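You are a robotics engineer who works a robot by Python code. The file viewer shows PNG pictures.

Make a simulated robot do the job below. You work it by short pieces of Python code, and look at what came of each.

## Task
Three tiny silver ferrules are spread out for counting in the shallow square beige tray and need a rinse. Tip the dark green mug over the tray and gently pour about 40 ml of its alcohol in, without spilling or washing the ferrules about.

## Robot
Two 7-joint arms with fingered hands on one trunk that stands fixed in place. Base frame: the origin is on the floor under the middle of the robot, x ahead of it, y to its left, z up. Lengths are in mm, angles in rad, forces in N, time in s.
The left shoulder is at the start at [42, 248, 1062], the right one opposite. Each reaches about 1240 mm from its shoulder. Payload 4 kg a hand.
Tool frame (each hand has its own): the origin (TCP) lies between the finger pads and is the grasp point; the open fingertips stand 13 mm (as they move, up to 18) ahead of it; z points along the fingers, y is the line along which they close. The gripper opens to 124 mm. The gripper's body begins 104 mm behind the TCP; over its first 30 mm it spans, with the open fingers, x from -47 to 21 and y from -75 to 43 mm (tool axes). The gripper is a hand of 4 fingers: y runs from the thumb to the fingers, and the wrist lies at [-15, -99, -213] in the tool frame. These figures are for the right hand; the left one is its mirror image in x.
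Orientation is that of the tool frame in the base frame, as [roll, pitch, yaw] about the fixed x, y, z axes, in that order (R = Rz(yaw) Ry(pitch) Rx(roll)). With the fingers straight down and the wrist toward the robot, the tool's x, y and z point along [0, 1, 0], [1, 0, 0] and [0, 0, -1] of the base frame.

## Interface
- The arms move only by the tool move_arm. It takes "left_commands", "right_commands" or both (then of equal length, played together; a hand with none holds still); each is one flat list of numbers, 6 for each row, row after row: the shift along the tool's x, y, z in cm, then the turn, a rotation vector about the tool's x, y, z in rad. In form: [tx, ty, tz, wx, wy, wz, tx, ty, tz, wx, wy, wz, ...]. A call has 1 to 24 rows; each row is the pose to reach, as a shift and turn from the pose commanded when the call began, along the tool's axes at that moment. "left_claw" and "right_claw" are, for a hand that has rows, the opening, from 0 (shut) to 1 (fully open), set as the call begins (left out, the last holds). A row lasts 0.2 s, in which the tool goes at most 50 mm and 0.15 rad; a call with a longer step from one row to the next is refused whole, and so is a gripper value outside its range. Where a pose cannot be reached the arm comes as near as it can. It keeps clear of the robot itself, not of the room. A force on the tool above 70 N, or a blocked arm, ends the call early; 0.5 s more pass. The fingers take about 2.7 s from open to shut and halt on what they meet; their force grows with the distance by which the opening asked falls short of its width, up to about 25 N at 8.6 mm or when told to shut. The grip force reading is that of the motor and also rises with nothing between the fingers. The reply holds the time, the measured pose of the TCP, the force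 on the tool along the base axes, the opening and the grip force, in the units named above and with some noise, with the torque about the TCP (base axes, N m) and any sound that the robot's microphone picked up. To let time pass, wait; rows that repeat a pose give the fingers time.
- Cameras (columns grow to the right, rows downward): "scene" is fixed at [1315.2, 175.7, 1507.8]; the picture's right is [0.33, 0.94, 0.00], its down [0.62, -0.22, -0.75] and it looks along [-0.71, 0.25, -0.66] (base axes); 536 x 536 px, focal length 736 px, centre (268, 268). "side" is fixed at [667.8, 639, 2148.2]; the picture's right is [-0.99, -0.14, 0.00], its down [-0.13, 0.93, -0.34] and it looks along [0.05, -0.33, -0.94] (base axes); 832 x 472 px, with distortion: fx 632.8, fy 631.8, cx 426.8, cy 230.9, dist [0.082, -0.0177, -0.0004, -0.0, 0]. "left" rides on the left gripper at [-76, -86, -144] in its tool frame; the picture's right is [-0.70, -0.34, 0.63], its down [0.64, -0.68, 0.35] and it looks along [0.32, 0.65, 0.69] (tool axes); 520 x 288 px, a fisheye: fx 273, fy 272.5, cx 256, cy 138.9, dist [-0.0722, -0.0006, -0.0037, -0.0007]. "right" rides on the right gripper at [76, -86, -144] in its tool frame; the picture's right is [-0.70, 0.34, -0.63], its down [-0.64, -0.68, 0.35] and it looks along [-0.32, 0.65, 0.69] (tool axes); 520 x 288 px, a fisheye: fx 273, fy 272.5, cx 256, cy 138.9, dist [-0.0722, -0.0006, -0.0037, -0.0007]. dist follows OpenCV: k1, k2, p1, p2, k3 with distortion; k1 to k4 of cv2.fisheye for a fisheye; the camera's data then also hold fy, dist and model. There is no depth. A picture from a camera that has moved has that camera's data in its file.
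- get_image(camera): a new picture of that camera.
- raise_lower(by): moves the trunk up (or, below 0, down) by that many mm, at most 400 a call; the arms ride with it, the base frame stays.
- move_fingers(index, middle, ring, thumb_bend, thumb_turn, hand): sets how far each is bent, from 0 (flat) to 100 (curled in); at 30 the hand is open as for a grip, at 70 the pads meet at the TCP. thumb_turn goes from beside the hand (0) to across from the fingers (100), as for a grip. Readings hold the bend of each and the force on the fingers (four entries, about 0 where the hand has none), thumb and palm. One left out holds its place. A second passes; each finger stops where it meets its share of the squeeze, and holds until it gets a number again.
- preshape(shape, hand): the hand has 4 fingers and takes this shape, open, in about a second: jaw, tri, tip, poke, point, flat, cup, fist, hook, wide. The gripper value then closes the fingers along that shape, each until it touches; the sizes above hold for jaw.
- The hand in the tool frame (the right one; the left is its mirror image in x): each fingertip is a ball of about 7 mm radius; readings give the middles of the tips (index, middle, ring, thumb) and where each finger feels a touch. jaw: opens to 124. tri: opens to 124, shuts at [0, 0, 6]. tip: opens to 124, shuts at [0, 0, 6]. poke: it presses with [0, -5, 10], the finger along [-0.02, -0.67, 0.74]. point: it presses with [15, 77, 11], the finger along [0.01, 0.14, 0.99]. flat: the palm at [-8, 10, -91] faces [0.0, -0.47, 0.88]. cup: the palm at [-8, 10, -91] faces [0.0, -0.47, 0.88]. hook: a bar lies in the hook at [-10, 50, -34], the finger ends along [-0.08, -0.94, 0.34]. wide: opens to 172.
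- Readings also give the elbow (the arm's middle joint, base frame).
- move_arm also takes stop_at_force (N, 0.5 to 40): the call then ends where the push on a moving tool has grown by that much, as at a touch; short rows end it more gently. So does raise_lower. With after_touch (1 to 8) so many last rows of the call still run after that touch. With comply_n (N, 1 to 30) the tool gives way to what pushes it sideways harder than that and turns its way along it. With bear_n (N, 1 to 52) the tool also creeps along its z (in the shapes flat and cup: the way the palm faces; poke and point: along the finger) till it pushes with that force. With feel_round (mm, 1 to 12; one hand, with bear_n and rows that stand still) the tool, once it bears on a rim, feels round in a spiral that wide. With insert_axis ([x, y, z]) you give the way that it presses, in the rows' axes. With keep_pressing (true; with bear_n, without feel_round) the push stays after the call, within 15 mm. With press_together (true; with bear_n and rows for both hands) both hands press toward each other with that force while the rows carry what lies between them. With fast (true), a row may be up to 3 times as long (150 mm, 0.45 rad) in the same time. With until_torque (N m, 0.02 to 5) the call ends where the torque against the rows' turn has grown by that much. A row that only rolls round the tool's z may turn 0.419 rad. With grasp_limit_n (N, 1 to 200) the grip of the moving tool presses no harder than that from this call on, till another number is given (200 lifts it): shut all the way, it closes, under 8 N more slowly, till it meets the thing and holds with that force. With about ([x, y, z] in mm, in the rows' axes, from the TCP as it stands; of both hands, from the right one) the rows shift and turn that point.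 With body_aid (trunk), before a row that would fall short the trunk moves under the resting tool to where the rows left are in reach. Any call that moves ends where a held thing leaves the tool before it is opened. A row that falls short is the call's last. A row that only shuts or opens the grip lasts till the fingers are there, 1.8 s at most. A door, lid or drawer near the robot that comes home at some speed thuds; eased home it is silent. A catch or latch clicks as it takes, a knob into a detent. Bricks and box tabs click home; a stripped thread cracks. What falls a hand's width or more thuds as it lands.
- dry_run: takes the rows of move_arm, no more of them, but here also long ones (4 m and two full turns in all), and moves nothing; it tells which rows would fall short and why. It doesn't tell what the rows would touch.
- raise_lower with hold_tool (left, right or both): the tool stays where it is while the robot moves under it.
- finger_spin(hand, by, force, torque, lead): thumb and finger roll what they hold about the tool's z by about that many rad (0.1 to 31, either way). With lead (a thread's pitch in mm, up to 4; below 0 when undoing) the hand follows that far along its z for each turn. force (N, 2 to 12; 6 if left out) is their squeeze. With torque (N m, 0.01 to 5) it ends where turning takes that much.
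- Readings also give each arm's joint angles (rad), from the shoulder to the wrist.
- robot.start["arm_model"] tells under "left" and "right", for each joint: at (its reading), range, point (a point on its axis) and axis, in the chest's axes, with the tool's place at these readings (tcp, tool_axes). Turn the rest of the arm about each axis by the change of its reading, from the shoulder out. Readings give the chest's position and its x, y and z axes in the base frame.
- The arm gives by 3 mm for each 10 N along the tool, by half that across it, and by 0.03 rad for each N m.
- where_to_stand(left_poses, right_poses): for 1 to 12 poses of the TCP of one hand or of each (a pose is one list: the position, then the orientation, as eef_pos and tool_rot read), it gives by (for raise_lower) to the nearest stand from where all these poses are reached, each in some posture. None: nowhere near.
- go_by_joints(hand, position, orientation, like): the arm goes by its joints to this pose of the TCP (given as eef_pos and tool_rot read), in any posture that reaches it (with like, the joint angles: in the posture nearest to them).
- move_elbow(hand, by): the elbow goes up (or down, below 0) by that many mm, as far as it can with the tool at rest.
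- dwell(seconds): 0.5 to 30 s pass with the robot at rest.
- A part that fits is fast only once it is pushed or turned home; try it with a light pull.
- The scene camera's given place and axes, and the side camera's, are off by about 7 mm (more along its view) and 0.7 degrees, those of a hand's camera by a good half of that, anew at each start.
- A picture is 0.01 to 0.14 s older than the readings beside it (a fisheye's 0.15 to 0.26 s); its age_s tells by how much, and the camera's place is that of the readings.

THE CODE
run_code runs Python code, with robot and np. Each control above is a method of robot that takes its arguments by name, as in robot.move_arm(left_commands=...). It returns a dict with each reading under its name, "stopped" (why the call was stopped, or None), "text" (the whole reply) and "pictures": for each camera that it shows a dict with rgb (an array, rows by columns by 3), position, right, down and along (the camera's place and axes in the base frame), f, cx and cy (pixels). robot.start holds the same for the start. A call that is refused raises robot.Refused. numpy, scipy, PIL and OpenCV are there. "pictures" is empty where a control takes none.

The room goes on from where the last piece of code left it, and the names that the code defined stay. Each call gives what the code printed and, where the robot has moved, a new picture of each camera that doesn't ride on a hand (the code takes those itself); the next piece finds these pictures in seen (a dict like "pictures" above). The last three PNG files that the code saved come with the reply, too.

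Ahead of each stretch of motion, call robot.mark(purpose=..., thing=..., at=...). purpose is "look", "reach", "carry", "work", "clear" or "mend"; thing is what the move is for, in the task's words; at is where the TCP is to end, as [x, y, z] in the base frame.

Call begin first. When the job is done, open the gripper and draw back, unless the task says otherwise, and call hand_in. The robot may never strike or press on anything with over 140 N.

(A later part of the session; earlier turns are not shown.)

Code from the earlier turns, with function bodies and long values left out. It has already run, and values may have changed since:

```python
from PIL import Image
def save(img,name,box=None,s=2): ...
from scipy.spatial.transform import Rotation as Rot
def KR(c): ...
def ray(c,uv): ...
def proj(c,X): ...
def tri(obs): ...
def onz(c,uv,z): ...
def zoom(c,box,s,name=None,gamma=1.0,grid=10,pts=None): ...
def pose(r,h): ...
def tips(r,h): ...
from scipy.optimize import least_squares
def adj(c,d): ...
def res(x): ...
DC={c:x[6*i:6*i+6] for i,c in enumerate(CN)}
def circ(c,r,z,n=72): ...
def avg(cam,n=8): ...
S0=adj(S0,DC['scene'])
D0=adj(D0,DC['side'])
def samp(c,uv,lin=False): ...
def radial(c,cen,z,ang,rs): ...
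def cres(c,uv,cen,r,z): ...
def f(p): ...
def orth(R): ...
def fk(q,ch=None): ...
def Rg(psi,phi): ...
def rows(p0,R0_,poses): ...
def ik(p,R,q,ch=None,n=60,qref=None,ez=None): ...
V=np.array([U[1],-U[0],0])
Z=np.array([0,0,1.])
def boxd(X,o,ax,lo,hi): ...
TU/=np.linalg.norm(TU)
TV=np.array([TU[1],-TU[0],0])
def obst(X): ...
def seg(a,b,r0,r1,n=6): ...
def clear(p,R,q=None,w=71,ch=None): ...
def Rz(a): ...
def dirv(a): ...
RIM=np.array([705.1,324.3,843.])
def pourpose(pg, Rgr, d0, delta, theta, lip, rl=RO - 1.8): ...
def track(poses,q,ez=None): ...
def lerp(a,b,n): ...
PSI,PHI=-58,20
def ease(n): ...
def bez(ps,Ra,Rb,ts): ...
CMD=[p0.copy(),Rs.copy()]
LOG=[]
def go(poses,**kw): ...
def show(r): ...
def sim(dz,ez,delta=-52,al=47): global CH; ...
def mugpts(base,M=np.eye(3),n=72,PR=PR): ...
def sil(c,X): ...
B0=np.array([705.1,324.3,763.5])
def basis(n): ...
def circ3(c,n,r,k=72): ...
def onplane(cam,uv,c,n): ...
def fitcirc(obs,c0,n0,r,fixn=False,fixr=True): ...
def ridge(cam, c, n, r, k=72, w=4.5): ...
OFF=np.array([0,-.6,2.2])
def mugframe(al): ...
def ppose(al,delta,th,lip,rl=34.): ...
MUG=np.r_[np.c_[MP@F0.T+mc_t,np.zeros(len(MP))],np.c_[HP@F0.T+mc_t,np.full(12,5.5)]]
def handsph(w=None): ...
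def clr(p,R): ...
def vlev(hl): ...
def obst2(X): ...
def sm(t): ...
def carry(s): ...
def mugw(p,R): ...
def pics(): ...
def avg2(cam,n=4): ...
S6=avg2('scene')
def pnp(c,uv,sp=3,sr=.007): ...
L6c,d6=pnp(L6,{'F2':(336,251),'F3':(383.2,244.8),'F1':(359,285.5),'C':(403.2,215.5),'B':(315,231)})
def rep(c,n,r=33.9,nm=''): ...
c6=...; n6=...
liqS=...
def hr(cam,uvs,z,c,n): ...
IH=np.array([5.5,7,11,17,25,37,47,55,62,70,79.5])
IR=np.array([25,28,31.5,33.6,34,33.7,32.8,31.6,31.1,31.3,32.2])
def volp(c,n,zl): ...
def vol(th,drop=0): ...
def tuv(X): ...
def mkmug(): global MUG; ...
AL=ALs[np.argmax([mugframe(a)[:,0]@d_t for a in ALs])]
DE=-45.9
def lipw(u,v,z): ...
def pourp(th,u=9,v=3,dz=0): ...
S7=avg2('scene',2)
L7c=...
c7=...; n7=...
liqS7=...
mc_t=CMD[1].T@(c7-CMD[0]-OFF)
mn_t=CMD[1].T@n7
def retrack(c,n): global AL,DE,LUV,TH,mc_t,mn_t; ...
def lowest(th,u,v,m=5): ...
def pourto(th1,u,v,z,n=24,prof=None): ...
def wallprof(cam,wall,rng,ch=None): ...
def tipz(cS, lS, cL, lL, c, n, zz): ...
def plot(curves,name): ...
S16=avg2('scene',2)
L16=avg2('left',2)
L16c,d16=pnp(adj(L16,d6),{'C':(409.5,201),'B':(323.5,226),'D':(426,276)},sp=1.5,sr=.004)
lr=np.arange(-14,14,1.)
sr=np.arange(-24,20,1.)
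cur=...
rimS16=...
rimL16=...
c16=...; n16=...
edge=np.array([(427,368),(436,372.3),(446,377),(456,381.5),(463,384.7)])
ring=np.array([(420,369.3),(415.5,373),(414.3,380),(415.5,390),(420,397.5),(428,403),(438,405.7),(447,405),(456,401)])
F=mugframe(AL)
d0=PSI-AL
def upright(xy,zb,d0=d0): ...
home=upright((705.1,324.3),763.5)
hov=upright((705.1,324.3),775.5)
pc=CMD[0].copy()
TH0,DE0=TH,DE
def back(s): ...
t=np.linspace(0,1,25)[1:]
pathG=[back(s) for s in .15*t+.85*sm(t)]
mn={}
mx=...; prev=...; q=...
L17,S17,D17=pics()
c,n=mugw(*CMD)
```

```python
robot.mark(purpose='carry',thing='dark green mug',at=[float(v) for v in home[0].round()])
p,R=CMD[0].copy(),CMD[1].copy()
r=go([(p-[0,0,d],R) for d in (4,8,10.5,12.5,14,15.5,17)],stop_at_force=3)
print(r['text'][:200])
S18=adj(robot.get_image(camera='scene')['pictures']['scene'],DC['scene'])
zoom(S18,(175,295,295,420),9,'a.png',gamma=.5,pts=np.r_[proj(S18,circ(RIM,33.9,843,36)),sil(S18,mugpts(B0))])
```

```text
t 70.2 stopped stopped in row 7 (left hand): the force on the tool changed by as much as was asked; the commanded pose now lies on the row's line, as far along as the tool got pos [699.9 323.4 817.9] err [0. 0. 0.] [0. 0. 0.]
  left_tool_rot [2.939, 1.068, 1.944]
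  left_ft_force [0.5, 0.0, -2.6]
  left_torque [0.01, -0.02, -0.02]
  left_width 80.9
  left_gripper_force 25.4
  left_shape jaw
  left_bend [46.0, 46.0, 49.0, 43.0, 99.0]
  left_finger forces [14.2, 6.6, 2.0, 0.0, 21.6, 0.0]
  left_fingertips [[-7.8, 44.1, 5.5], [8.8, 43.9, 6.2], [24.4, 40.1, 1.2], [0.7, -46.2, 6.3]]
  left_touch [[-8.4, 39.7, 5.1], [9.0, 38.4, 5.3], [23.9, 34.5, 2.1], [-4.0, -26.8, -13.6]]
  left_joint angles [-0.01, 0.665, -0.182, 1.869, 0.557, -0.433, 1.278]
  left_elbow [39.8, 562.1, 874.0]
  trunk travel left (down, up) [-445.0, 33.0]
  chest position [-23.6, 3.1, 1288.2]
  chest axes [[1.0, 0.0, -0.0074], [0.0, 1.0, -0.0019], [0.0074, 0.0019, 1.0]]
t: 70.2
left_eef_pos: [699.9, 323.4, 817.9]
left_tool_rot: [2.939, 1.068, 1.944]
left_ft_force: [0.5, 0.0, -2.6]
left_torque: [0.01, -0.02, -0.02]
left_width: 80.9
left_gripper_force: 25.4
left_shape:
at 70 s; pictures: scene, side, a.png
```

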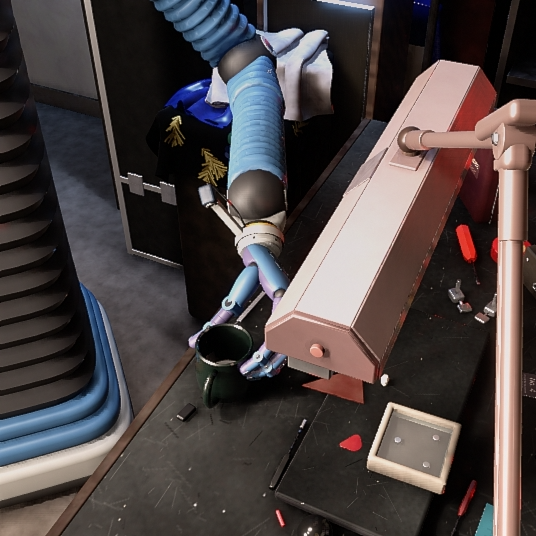

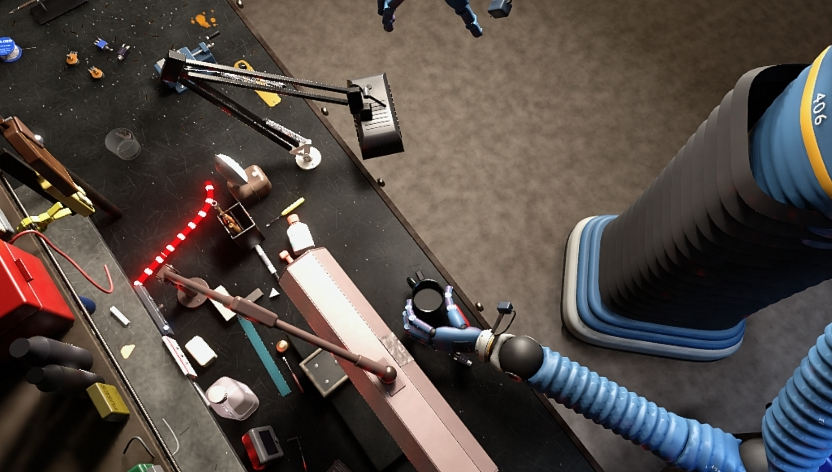

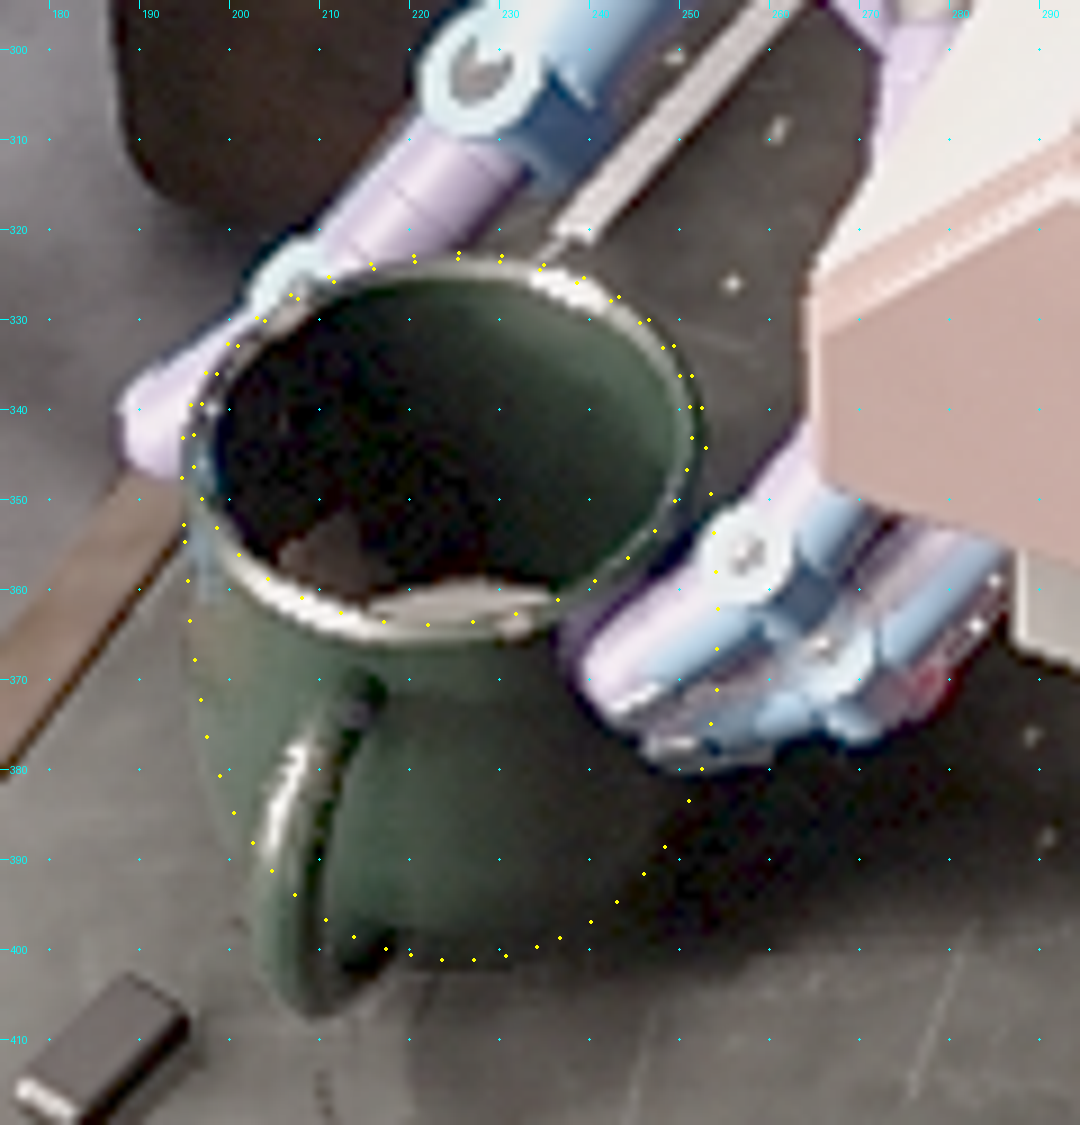

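```python
p,R=CMD[0].copy(),CMD[1].copy()
end=p-135*R[:,2]+np.array([0,0,15.])-25*V
pathH=bez([p,p-70*R[:,2],end],R,R,ease(9))
q=np.array(LOG[-1]['left_joint angles'])
for pp_,RR in pathH[::4]:
    q,e=ik(pp_,RR,q);print(pp_.round(),clear(pp_,RR,q))
robot.mark(purpose='clear',thing='dark green mug',at=[float(v) for v in end.round()])
r=go([(p,R)],left_claw=1.0)
assert r['left_width']>110
r=go(pathH)
S19=avg2('scene',3);D19=avg2('side',3);L19=avg2('left',2)
a=zoom(S0,(170,290,480,510),3,gamma=.6,grid=0);b=zoom(S19,(170,290,480,510),3,gamma=.6,grid=0)
im=Image.new('RGB',(a.width*2,a.height));im.paste(a,(0,0));im.paste(b,(a.width,0));im.save('a.png')
a=zoom(S0,(350,340,480,505),6,gamma=.55,grid=10);b=zoom(S19,(350,340,480,505),6,gamma=.55,grid=10)
im=Image.new('RGB',(a.width*2,a.height));im.paste(a,(0,0));im.paste(b,(a.width,0));im.save('b.png')
a=zoom(D0,(285,260,460,440),5,gamma=.55,grid=0);b=zoom(D19,(285,260,460,440),5,gamma=.55,grid=0)
im=Image.new('RGB',(a.width*2,a.height));im.paste(a,(0,0));im.paste(b,(a.width,0));im.save('c.png')
```

```text
[696. 330. 822.] {'lamp': 149, 'bench': 19, 'plat': 76, 'tray': 124, 'fl': 170, 'fb': 66}
[655. 374. 860.] {'lamp': 117, 'bench': 57, 'plat': 98, 'tray': 145, 'fl': 145, 'fb': 103}
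[615. 403. 897.] {'lamp': 98, 'bench': 94, 'plat': 132, 'tray': 188, 'fl': 137, 'fb': 142}
t 71.7 stopped None pos [700.6 324.7 817.9] err [0.7 1.3 0. ] [-0.1  -0.07 -0.01]
  left_tool_rot [2.938, 1.07, 1.943]
  left_ft_force [0.3, 0.3, -0.8]
  left_mean force [-0.47, 0.14, -0.12]
  left_torque [0.0, 0.01, 0.0]
  left_width 123.9
  left_gripper_force 0.0
  left_shape jaw
  left_bend [30.0, 30.0, 30.0, 30.0, 98.0]
  left_finger forces [0.0, 0.0, 0.0, 0.0, 0.0, 0.0]
  left_fingertips [[-8.3, 68.8, 4.9], [8.8, 69.2, 5.6], [26.6, 68.7, -0.2], [0.1, -68.1, 2.1]]
  left_joint angles [-0.009, 0.665, -0.183, 1.868, 0.559, -0.431, 1.276]
  left_elbow [39.8, 562.1, 874.0]
  trunk travel left (down, up) [-445.0, 33.0]
  chest position [-23.9, 2.9, 1288.2]
  chest axes [[1.0, 0.0, -0.0072], [0.0, 1.0, -0.0018], [0.0072, 0.0018, 1.0]]
t 74.0 stopped None pos [614.8 402.6 896.4] err [-0.5 -0.5 -0.2] [-0.   -0.    0.11]
  left_tool_rot [2.939, 1.068, 1.946]
  left_ft_force [-0.3, -0.3, -0.4]
  left_torque [-0.01, 0.05, 0.0]
  left_width 124.0
  left_gripper_force 0.2
  left_shape jaw
  left_bend [30.0, 30.0, 30.0, 30.0, 98.0]
  left_finger forces [0.0, 0.0, 0.1, 0.0, 0.1, 0.0]
  left_fingertips [[-8.3, 68.8, 4.9], [8.8, 69.2, 5.6], [26.6, 68.7, -0.2], [0.2, -69.0, 1.3]]
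  left_joint angles [-0.267, 0.871, 0.047, 2.07, 0.695, -0.421, 1.34]
  left_elbow [-42.0, 647.6, 959.9]
  trunk travel left (down, up) [-445.0, 33.0]
  chest position [-25.3, 3.2, 1288.8]
  chest axes [[1.0, 0.0, -0.0068], [0.0, 1.0, -0.0024], [0.0068, 0.0024, 1.0]]
at 74 s; pictures: scene, side, a.png, b.png, c.png
```

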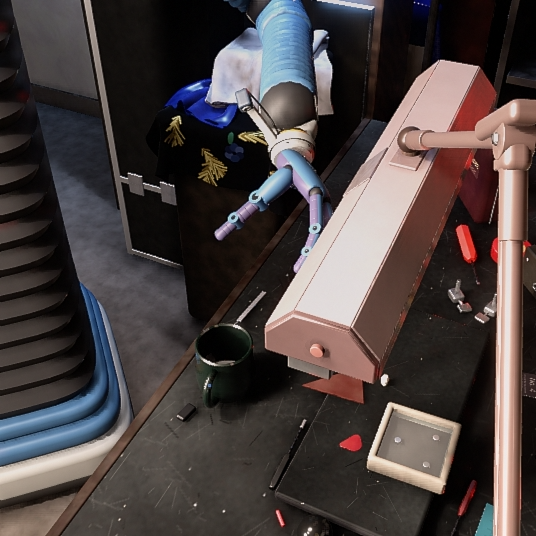

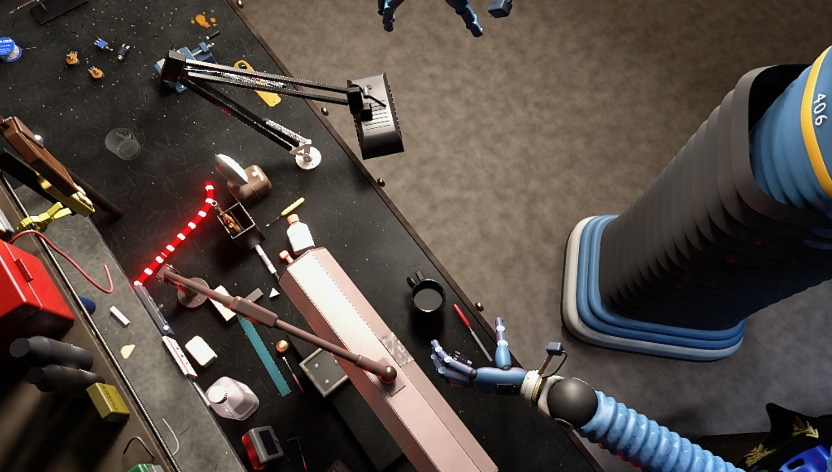

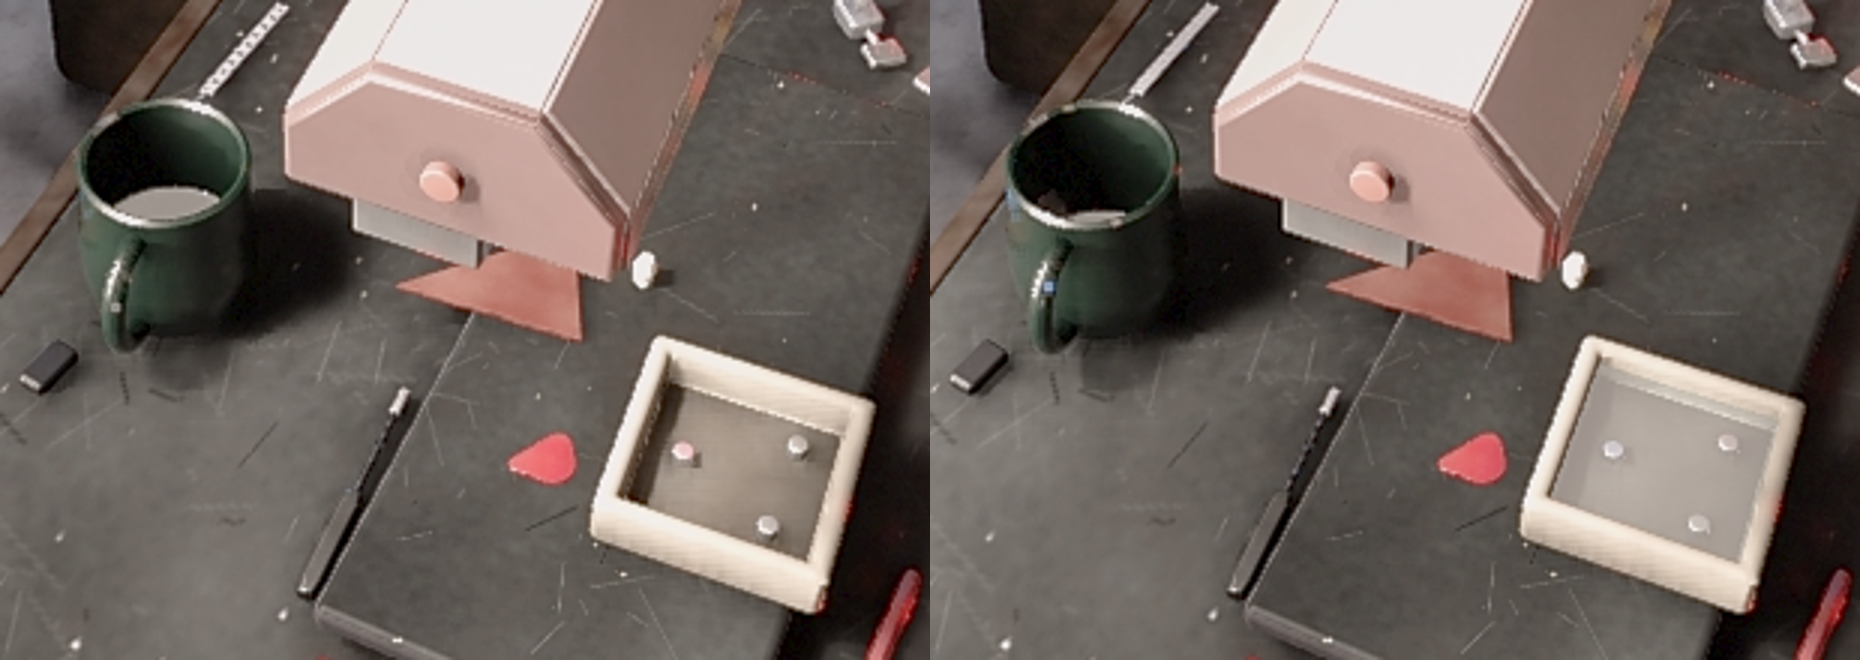

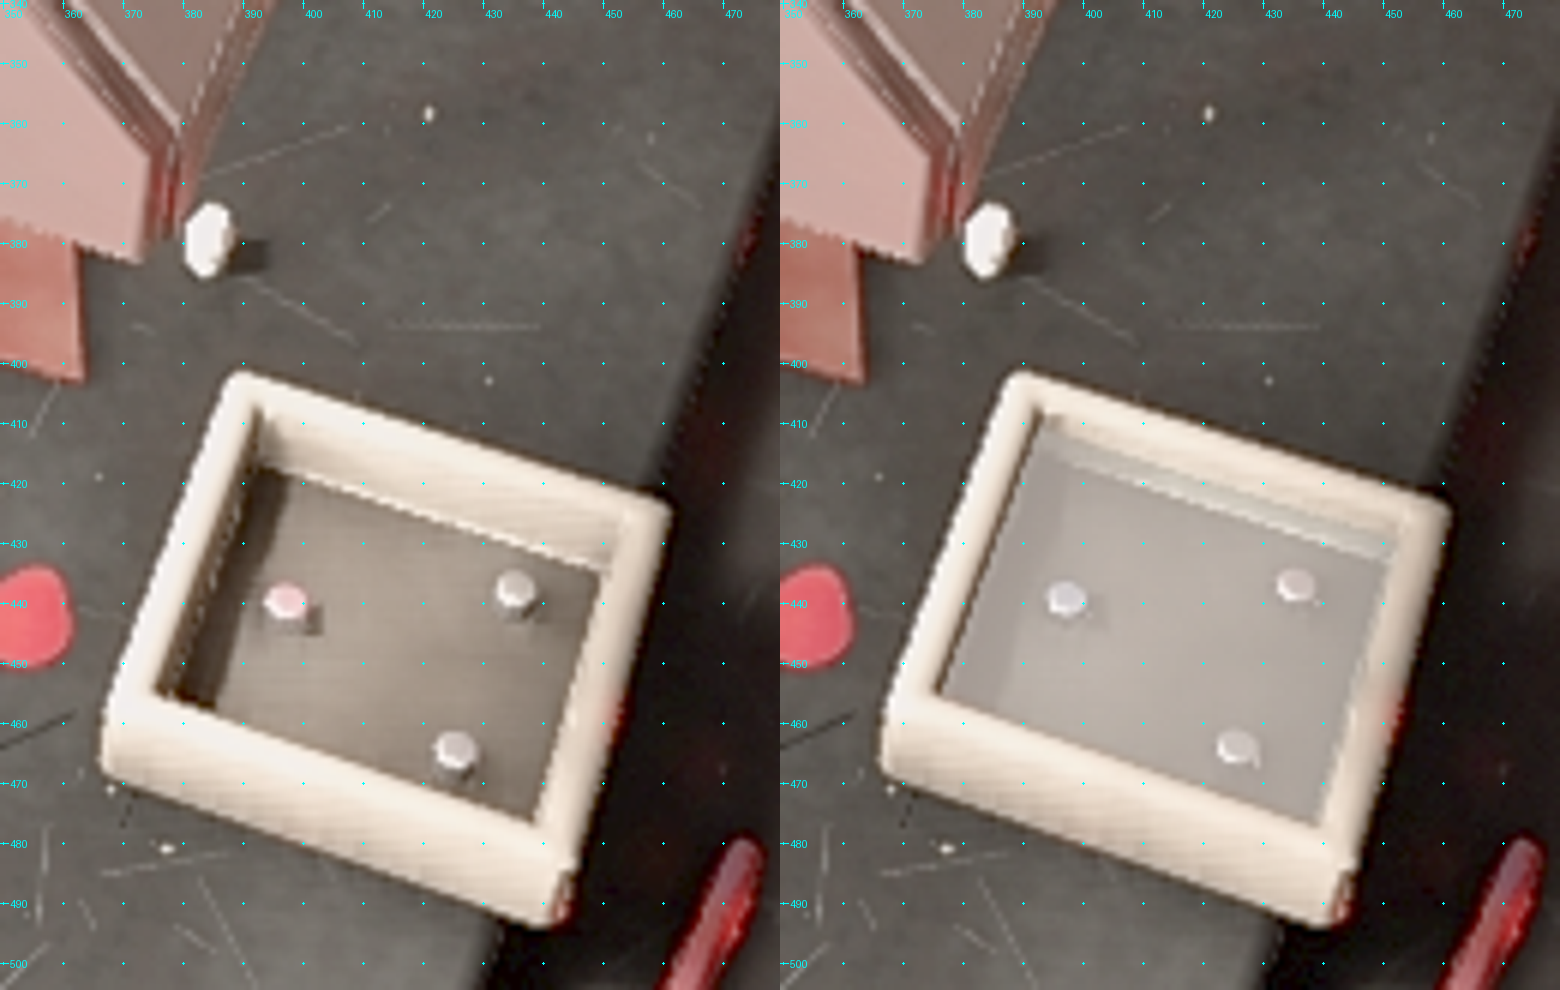

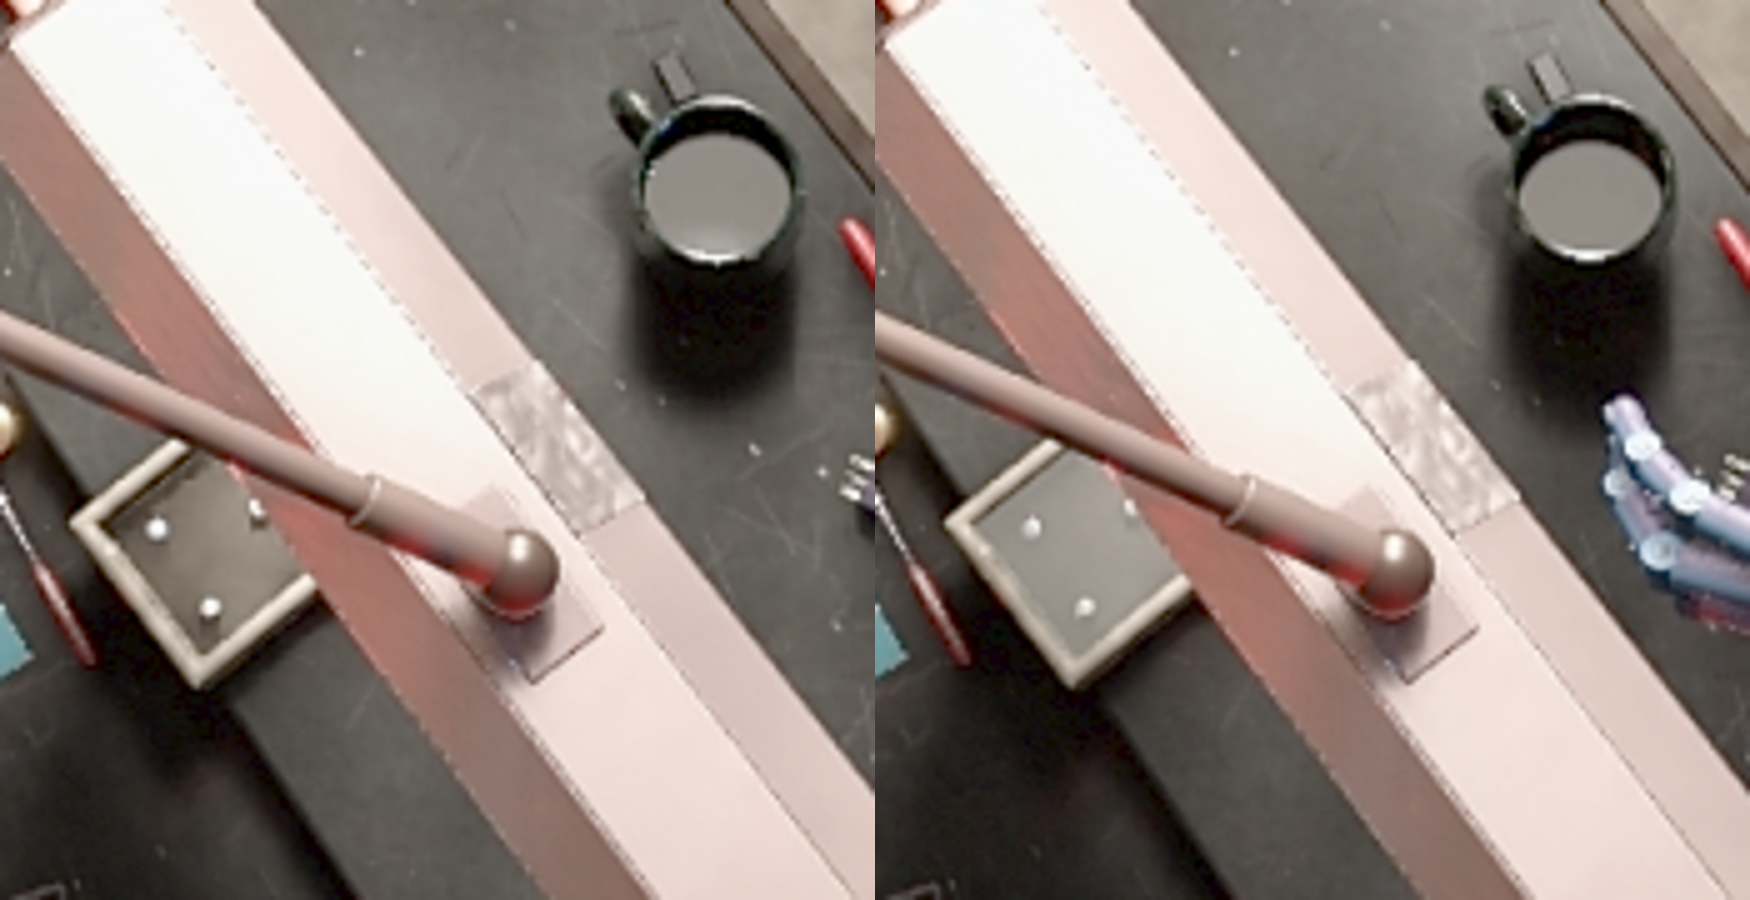

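```python
def level(cam,c0):
    c=c0.copy()
    e=ridge(cam,c,Z,33.9);X=np.array([onz(cam,p,843) for p in e])
    c[:2]=least_squares(lambda p:np.hypot(X[:,0]-p[0],X[:,1]-p[1])-33.9,c[:2],loss='soft_l1',f_scale=.5).x
    hs=np.arange(8,36,.1);out=[]
    for a in np.radians(np.arange(158,180,4)):
        rr=np.interp(hs,IH,IR);v=samp(cam,proj(cam,np.c_[c[0]+rr*np.cos(a),c[1]+rr*np.sin(a),763.5+hs]))
        k=len(v)-1-np.argmax(v[::-1]>55);out.append(hs[k])
    return c[:2],np.round(out,1),np.median(out)
a=level(S0,RIM);b=level(S19,RIM);print(a,b,vlev(a[2]),vlev(b[2]),vlev(a[2])-vlev(b[2]))
```

```text
(array([704.743, 323.614]), array([26.4, 25.9, 26.1, 26.2, 26.2, 25.8]), np.float64(26.149999999999935)) (array([705.822, 322.749]), array([13.7, 13.5, 13.8, 13.7, 13.8, 13.9]), np.float64(13.749999999999979)) 67.49287128870523 23.450286003495513 44.04258528520972
at 74 s; pictures: none, as the robot has not moved
```

Request:
hand_in()

```text
Handed in.
```

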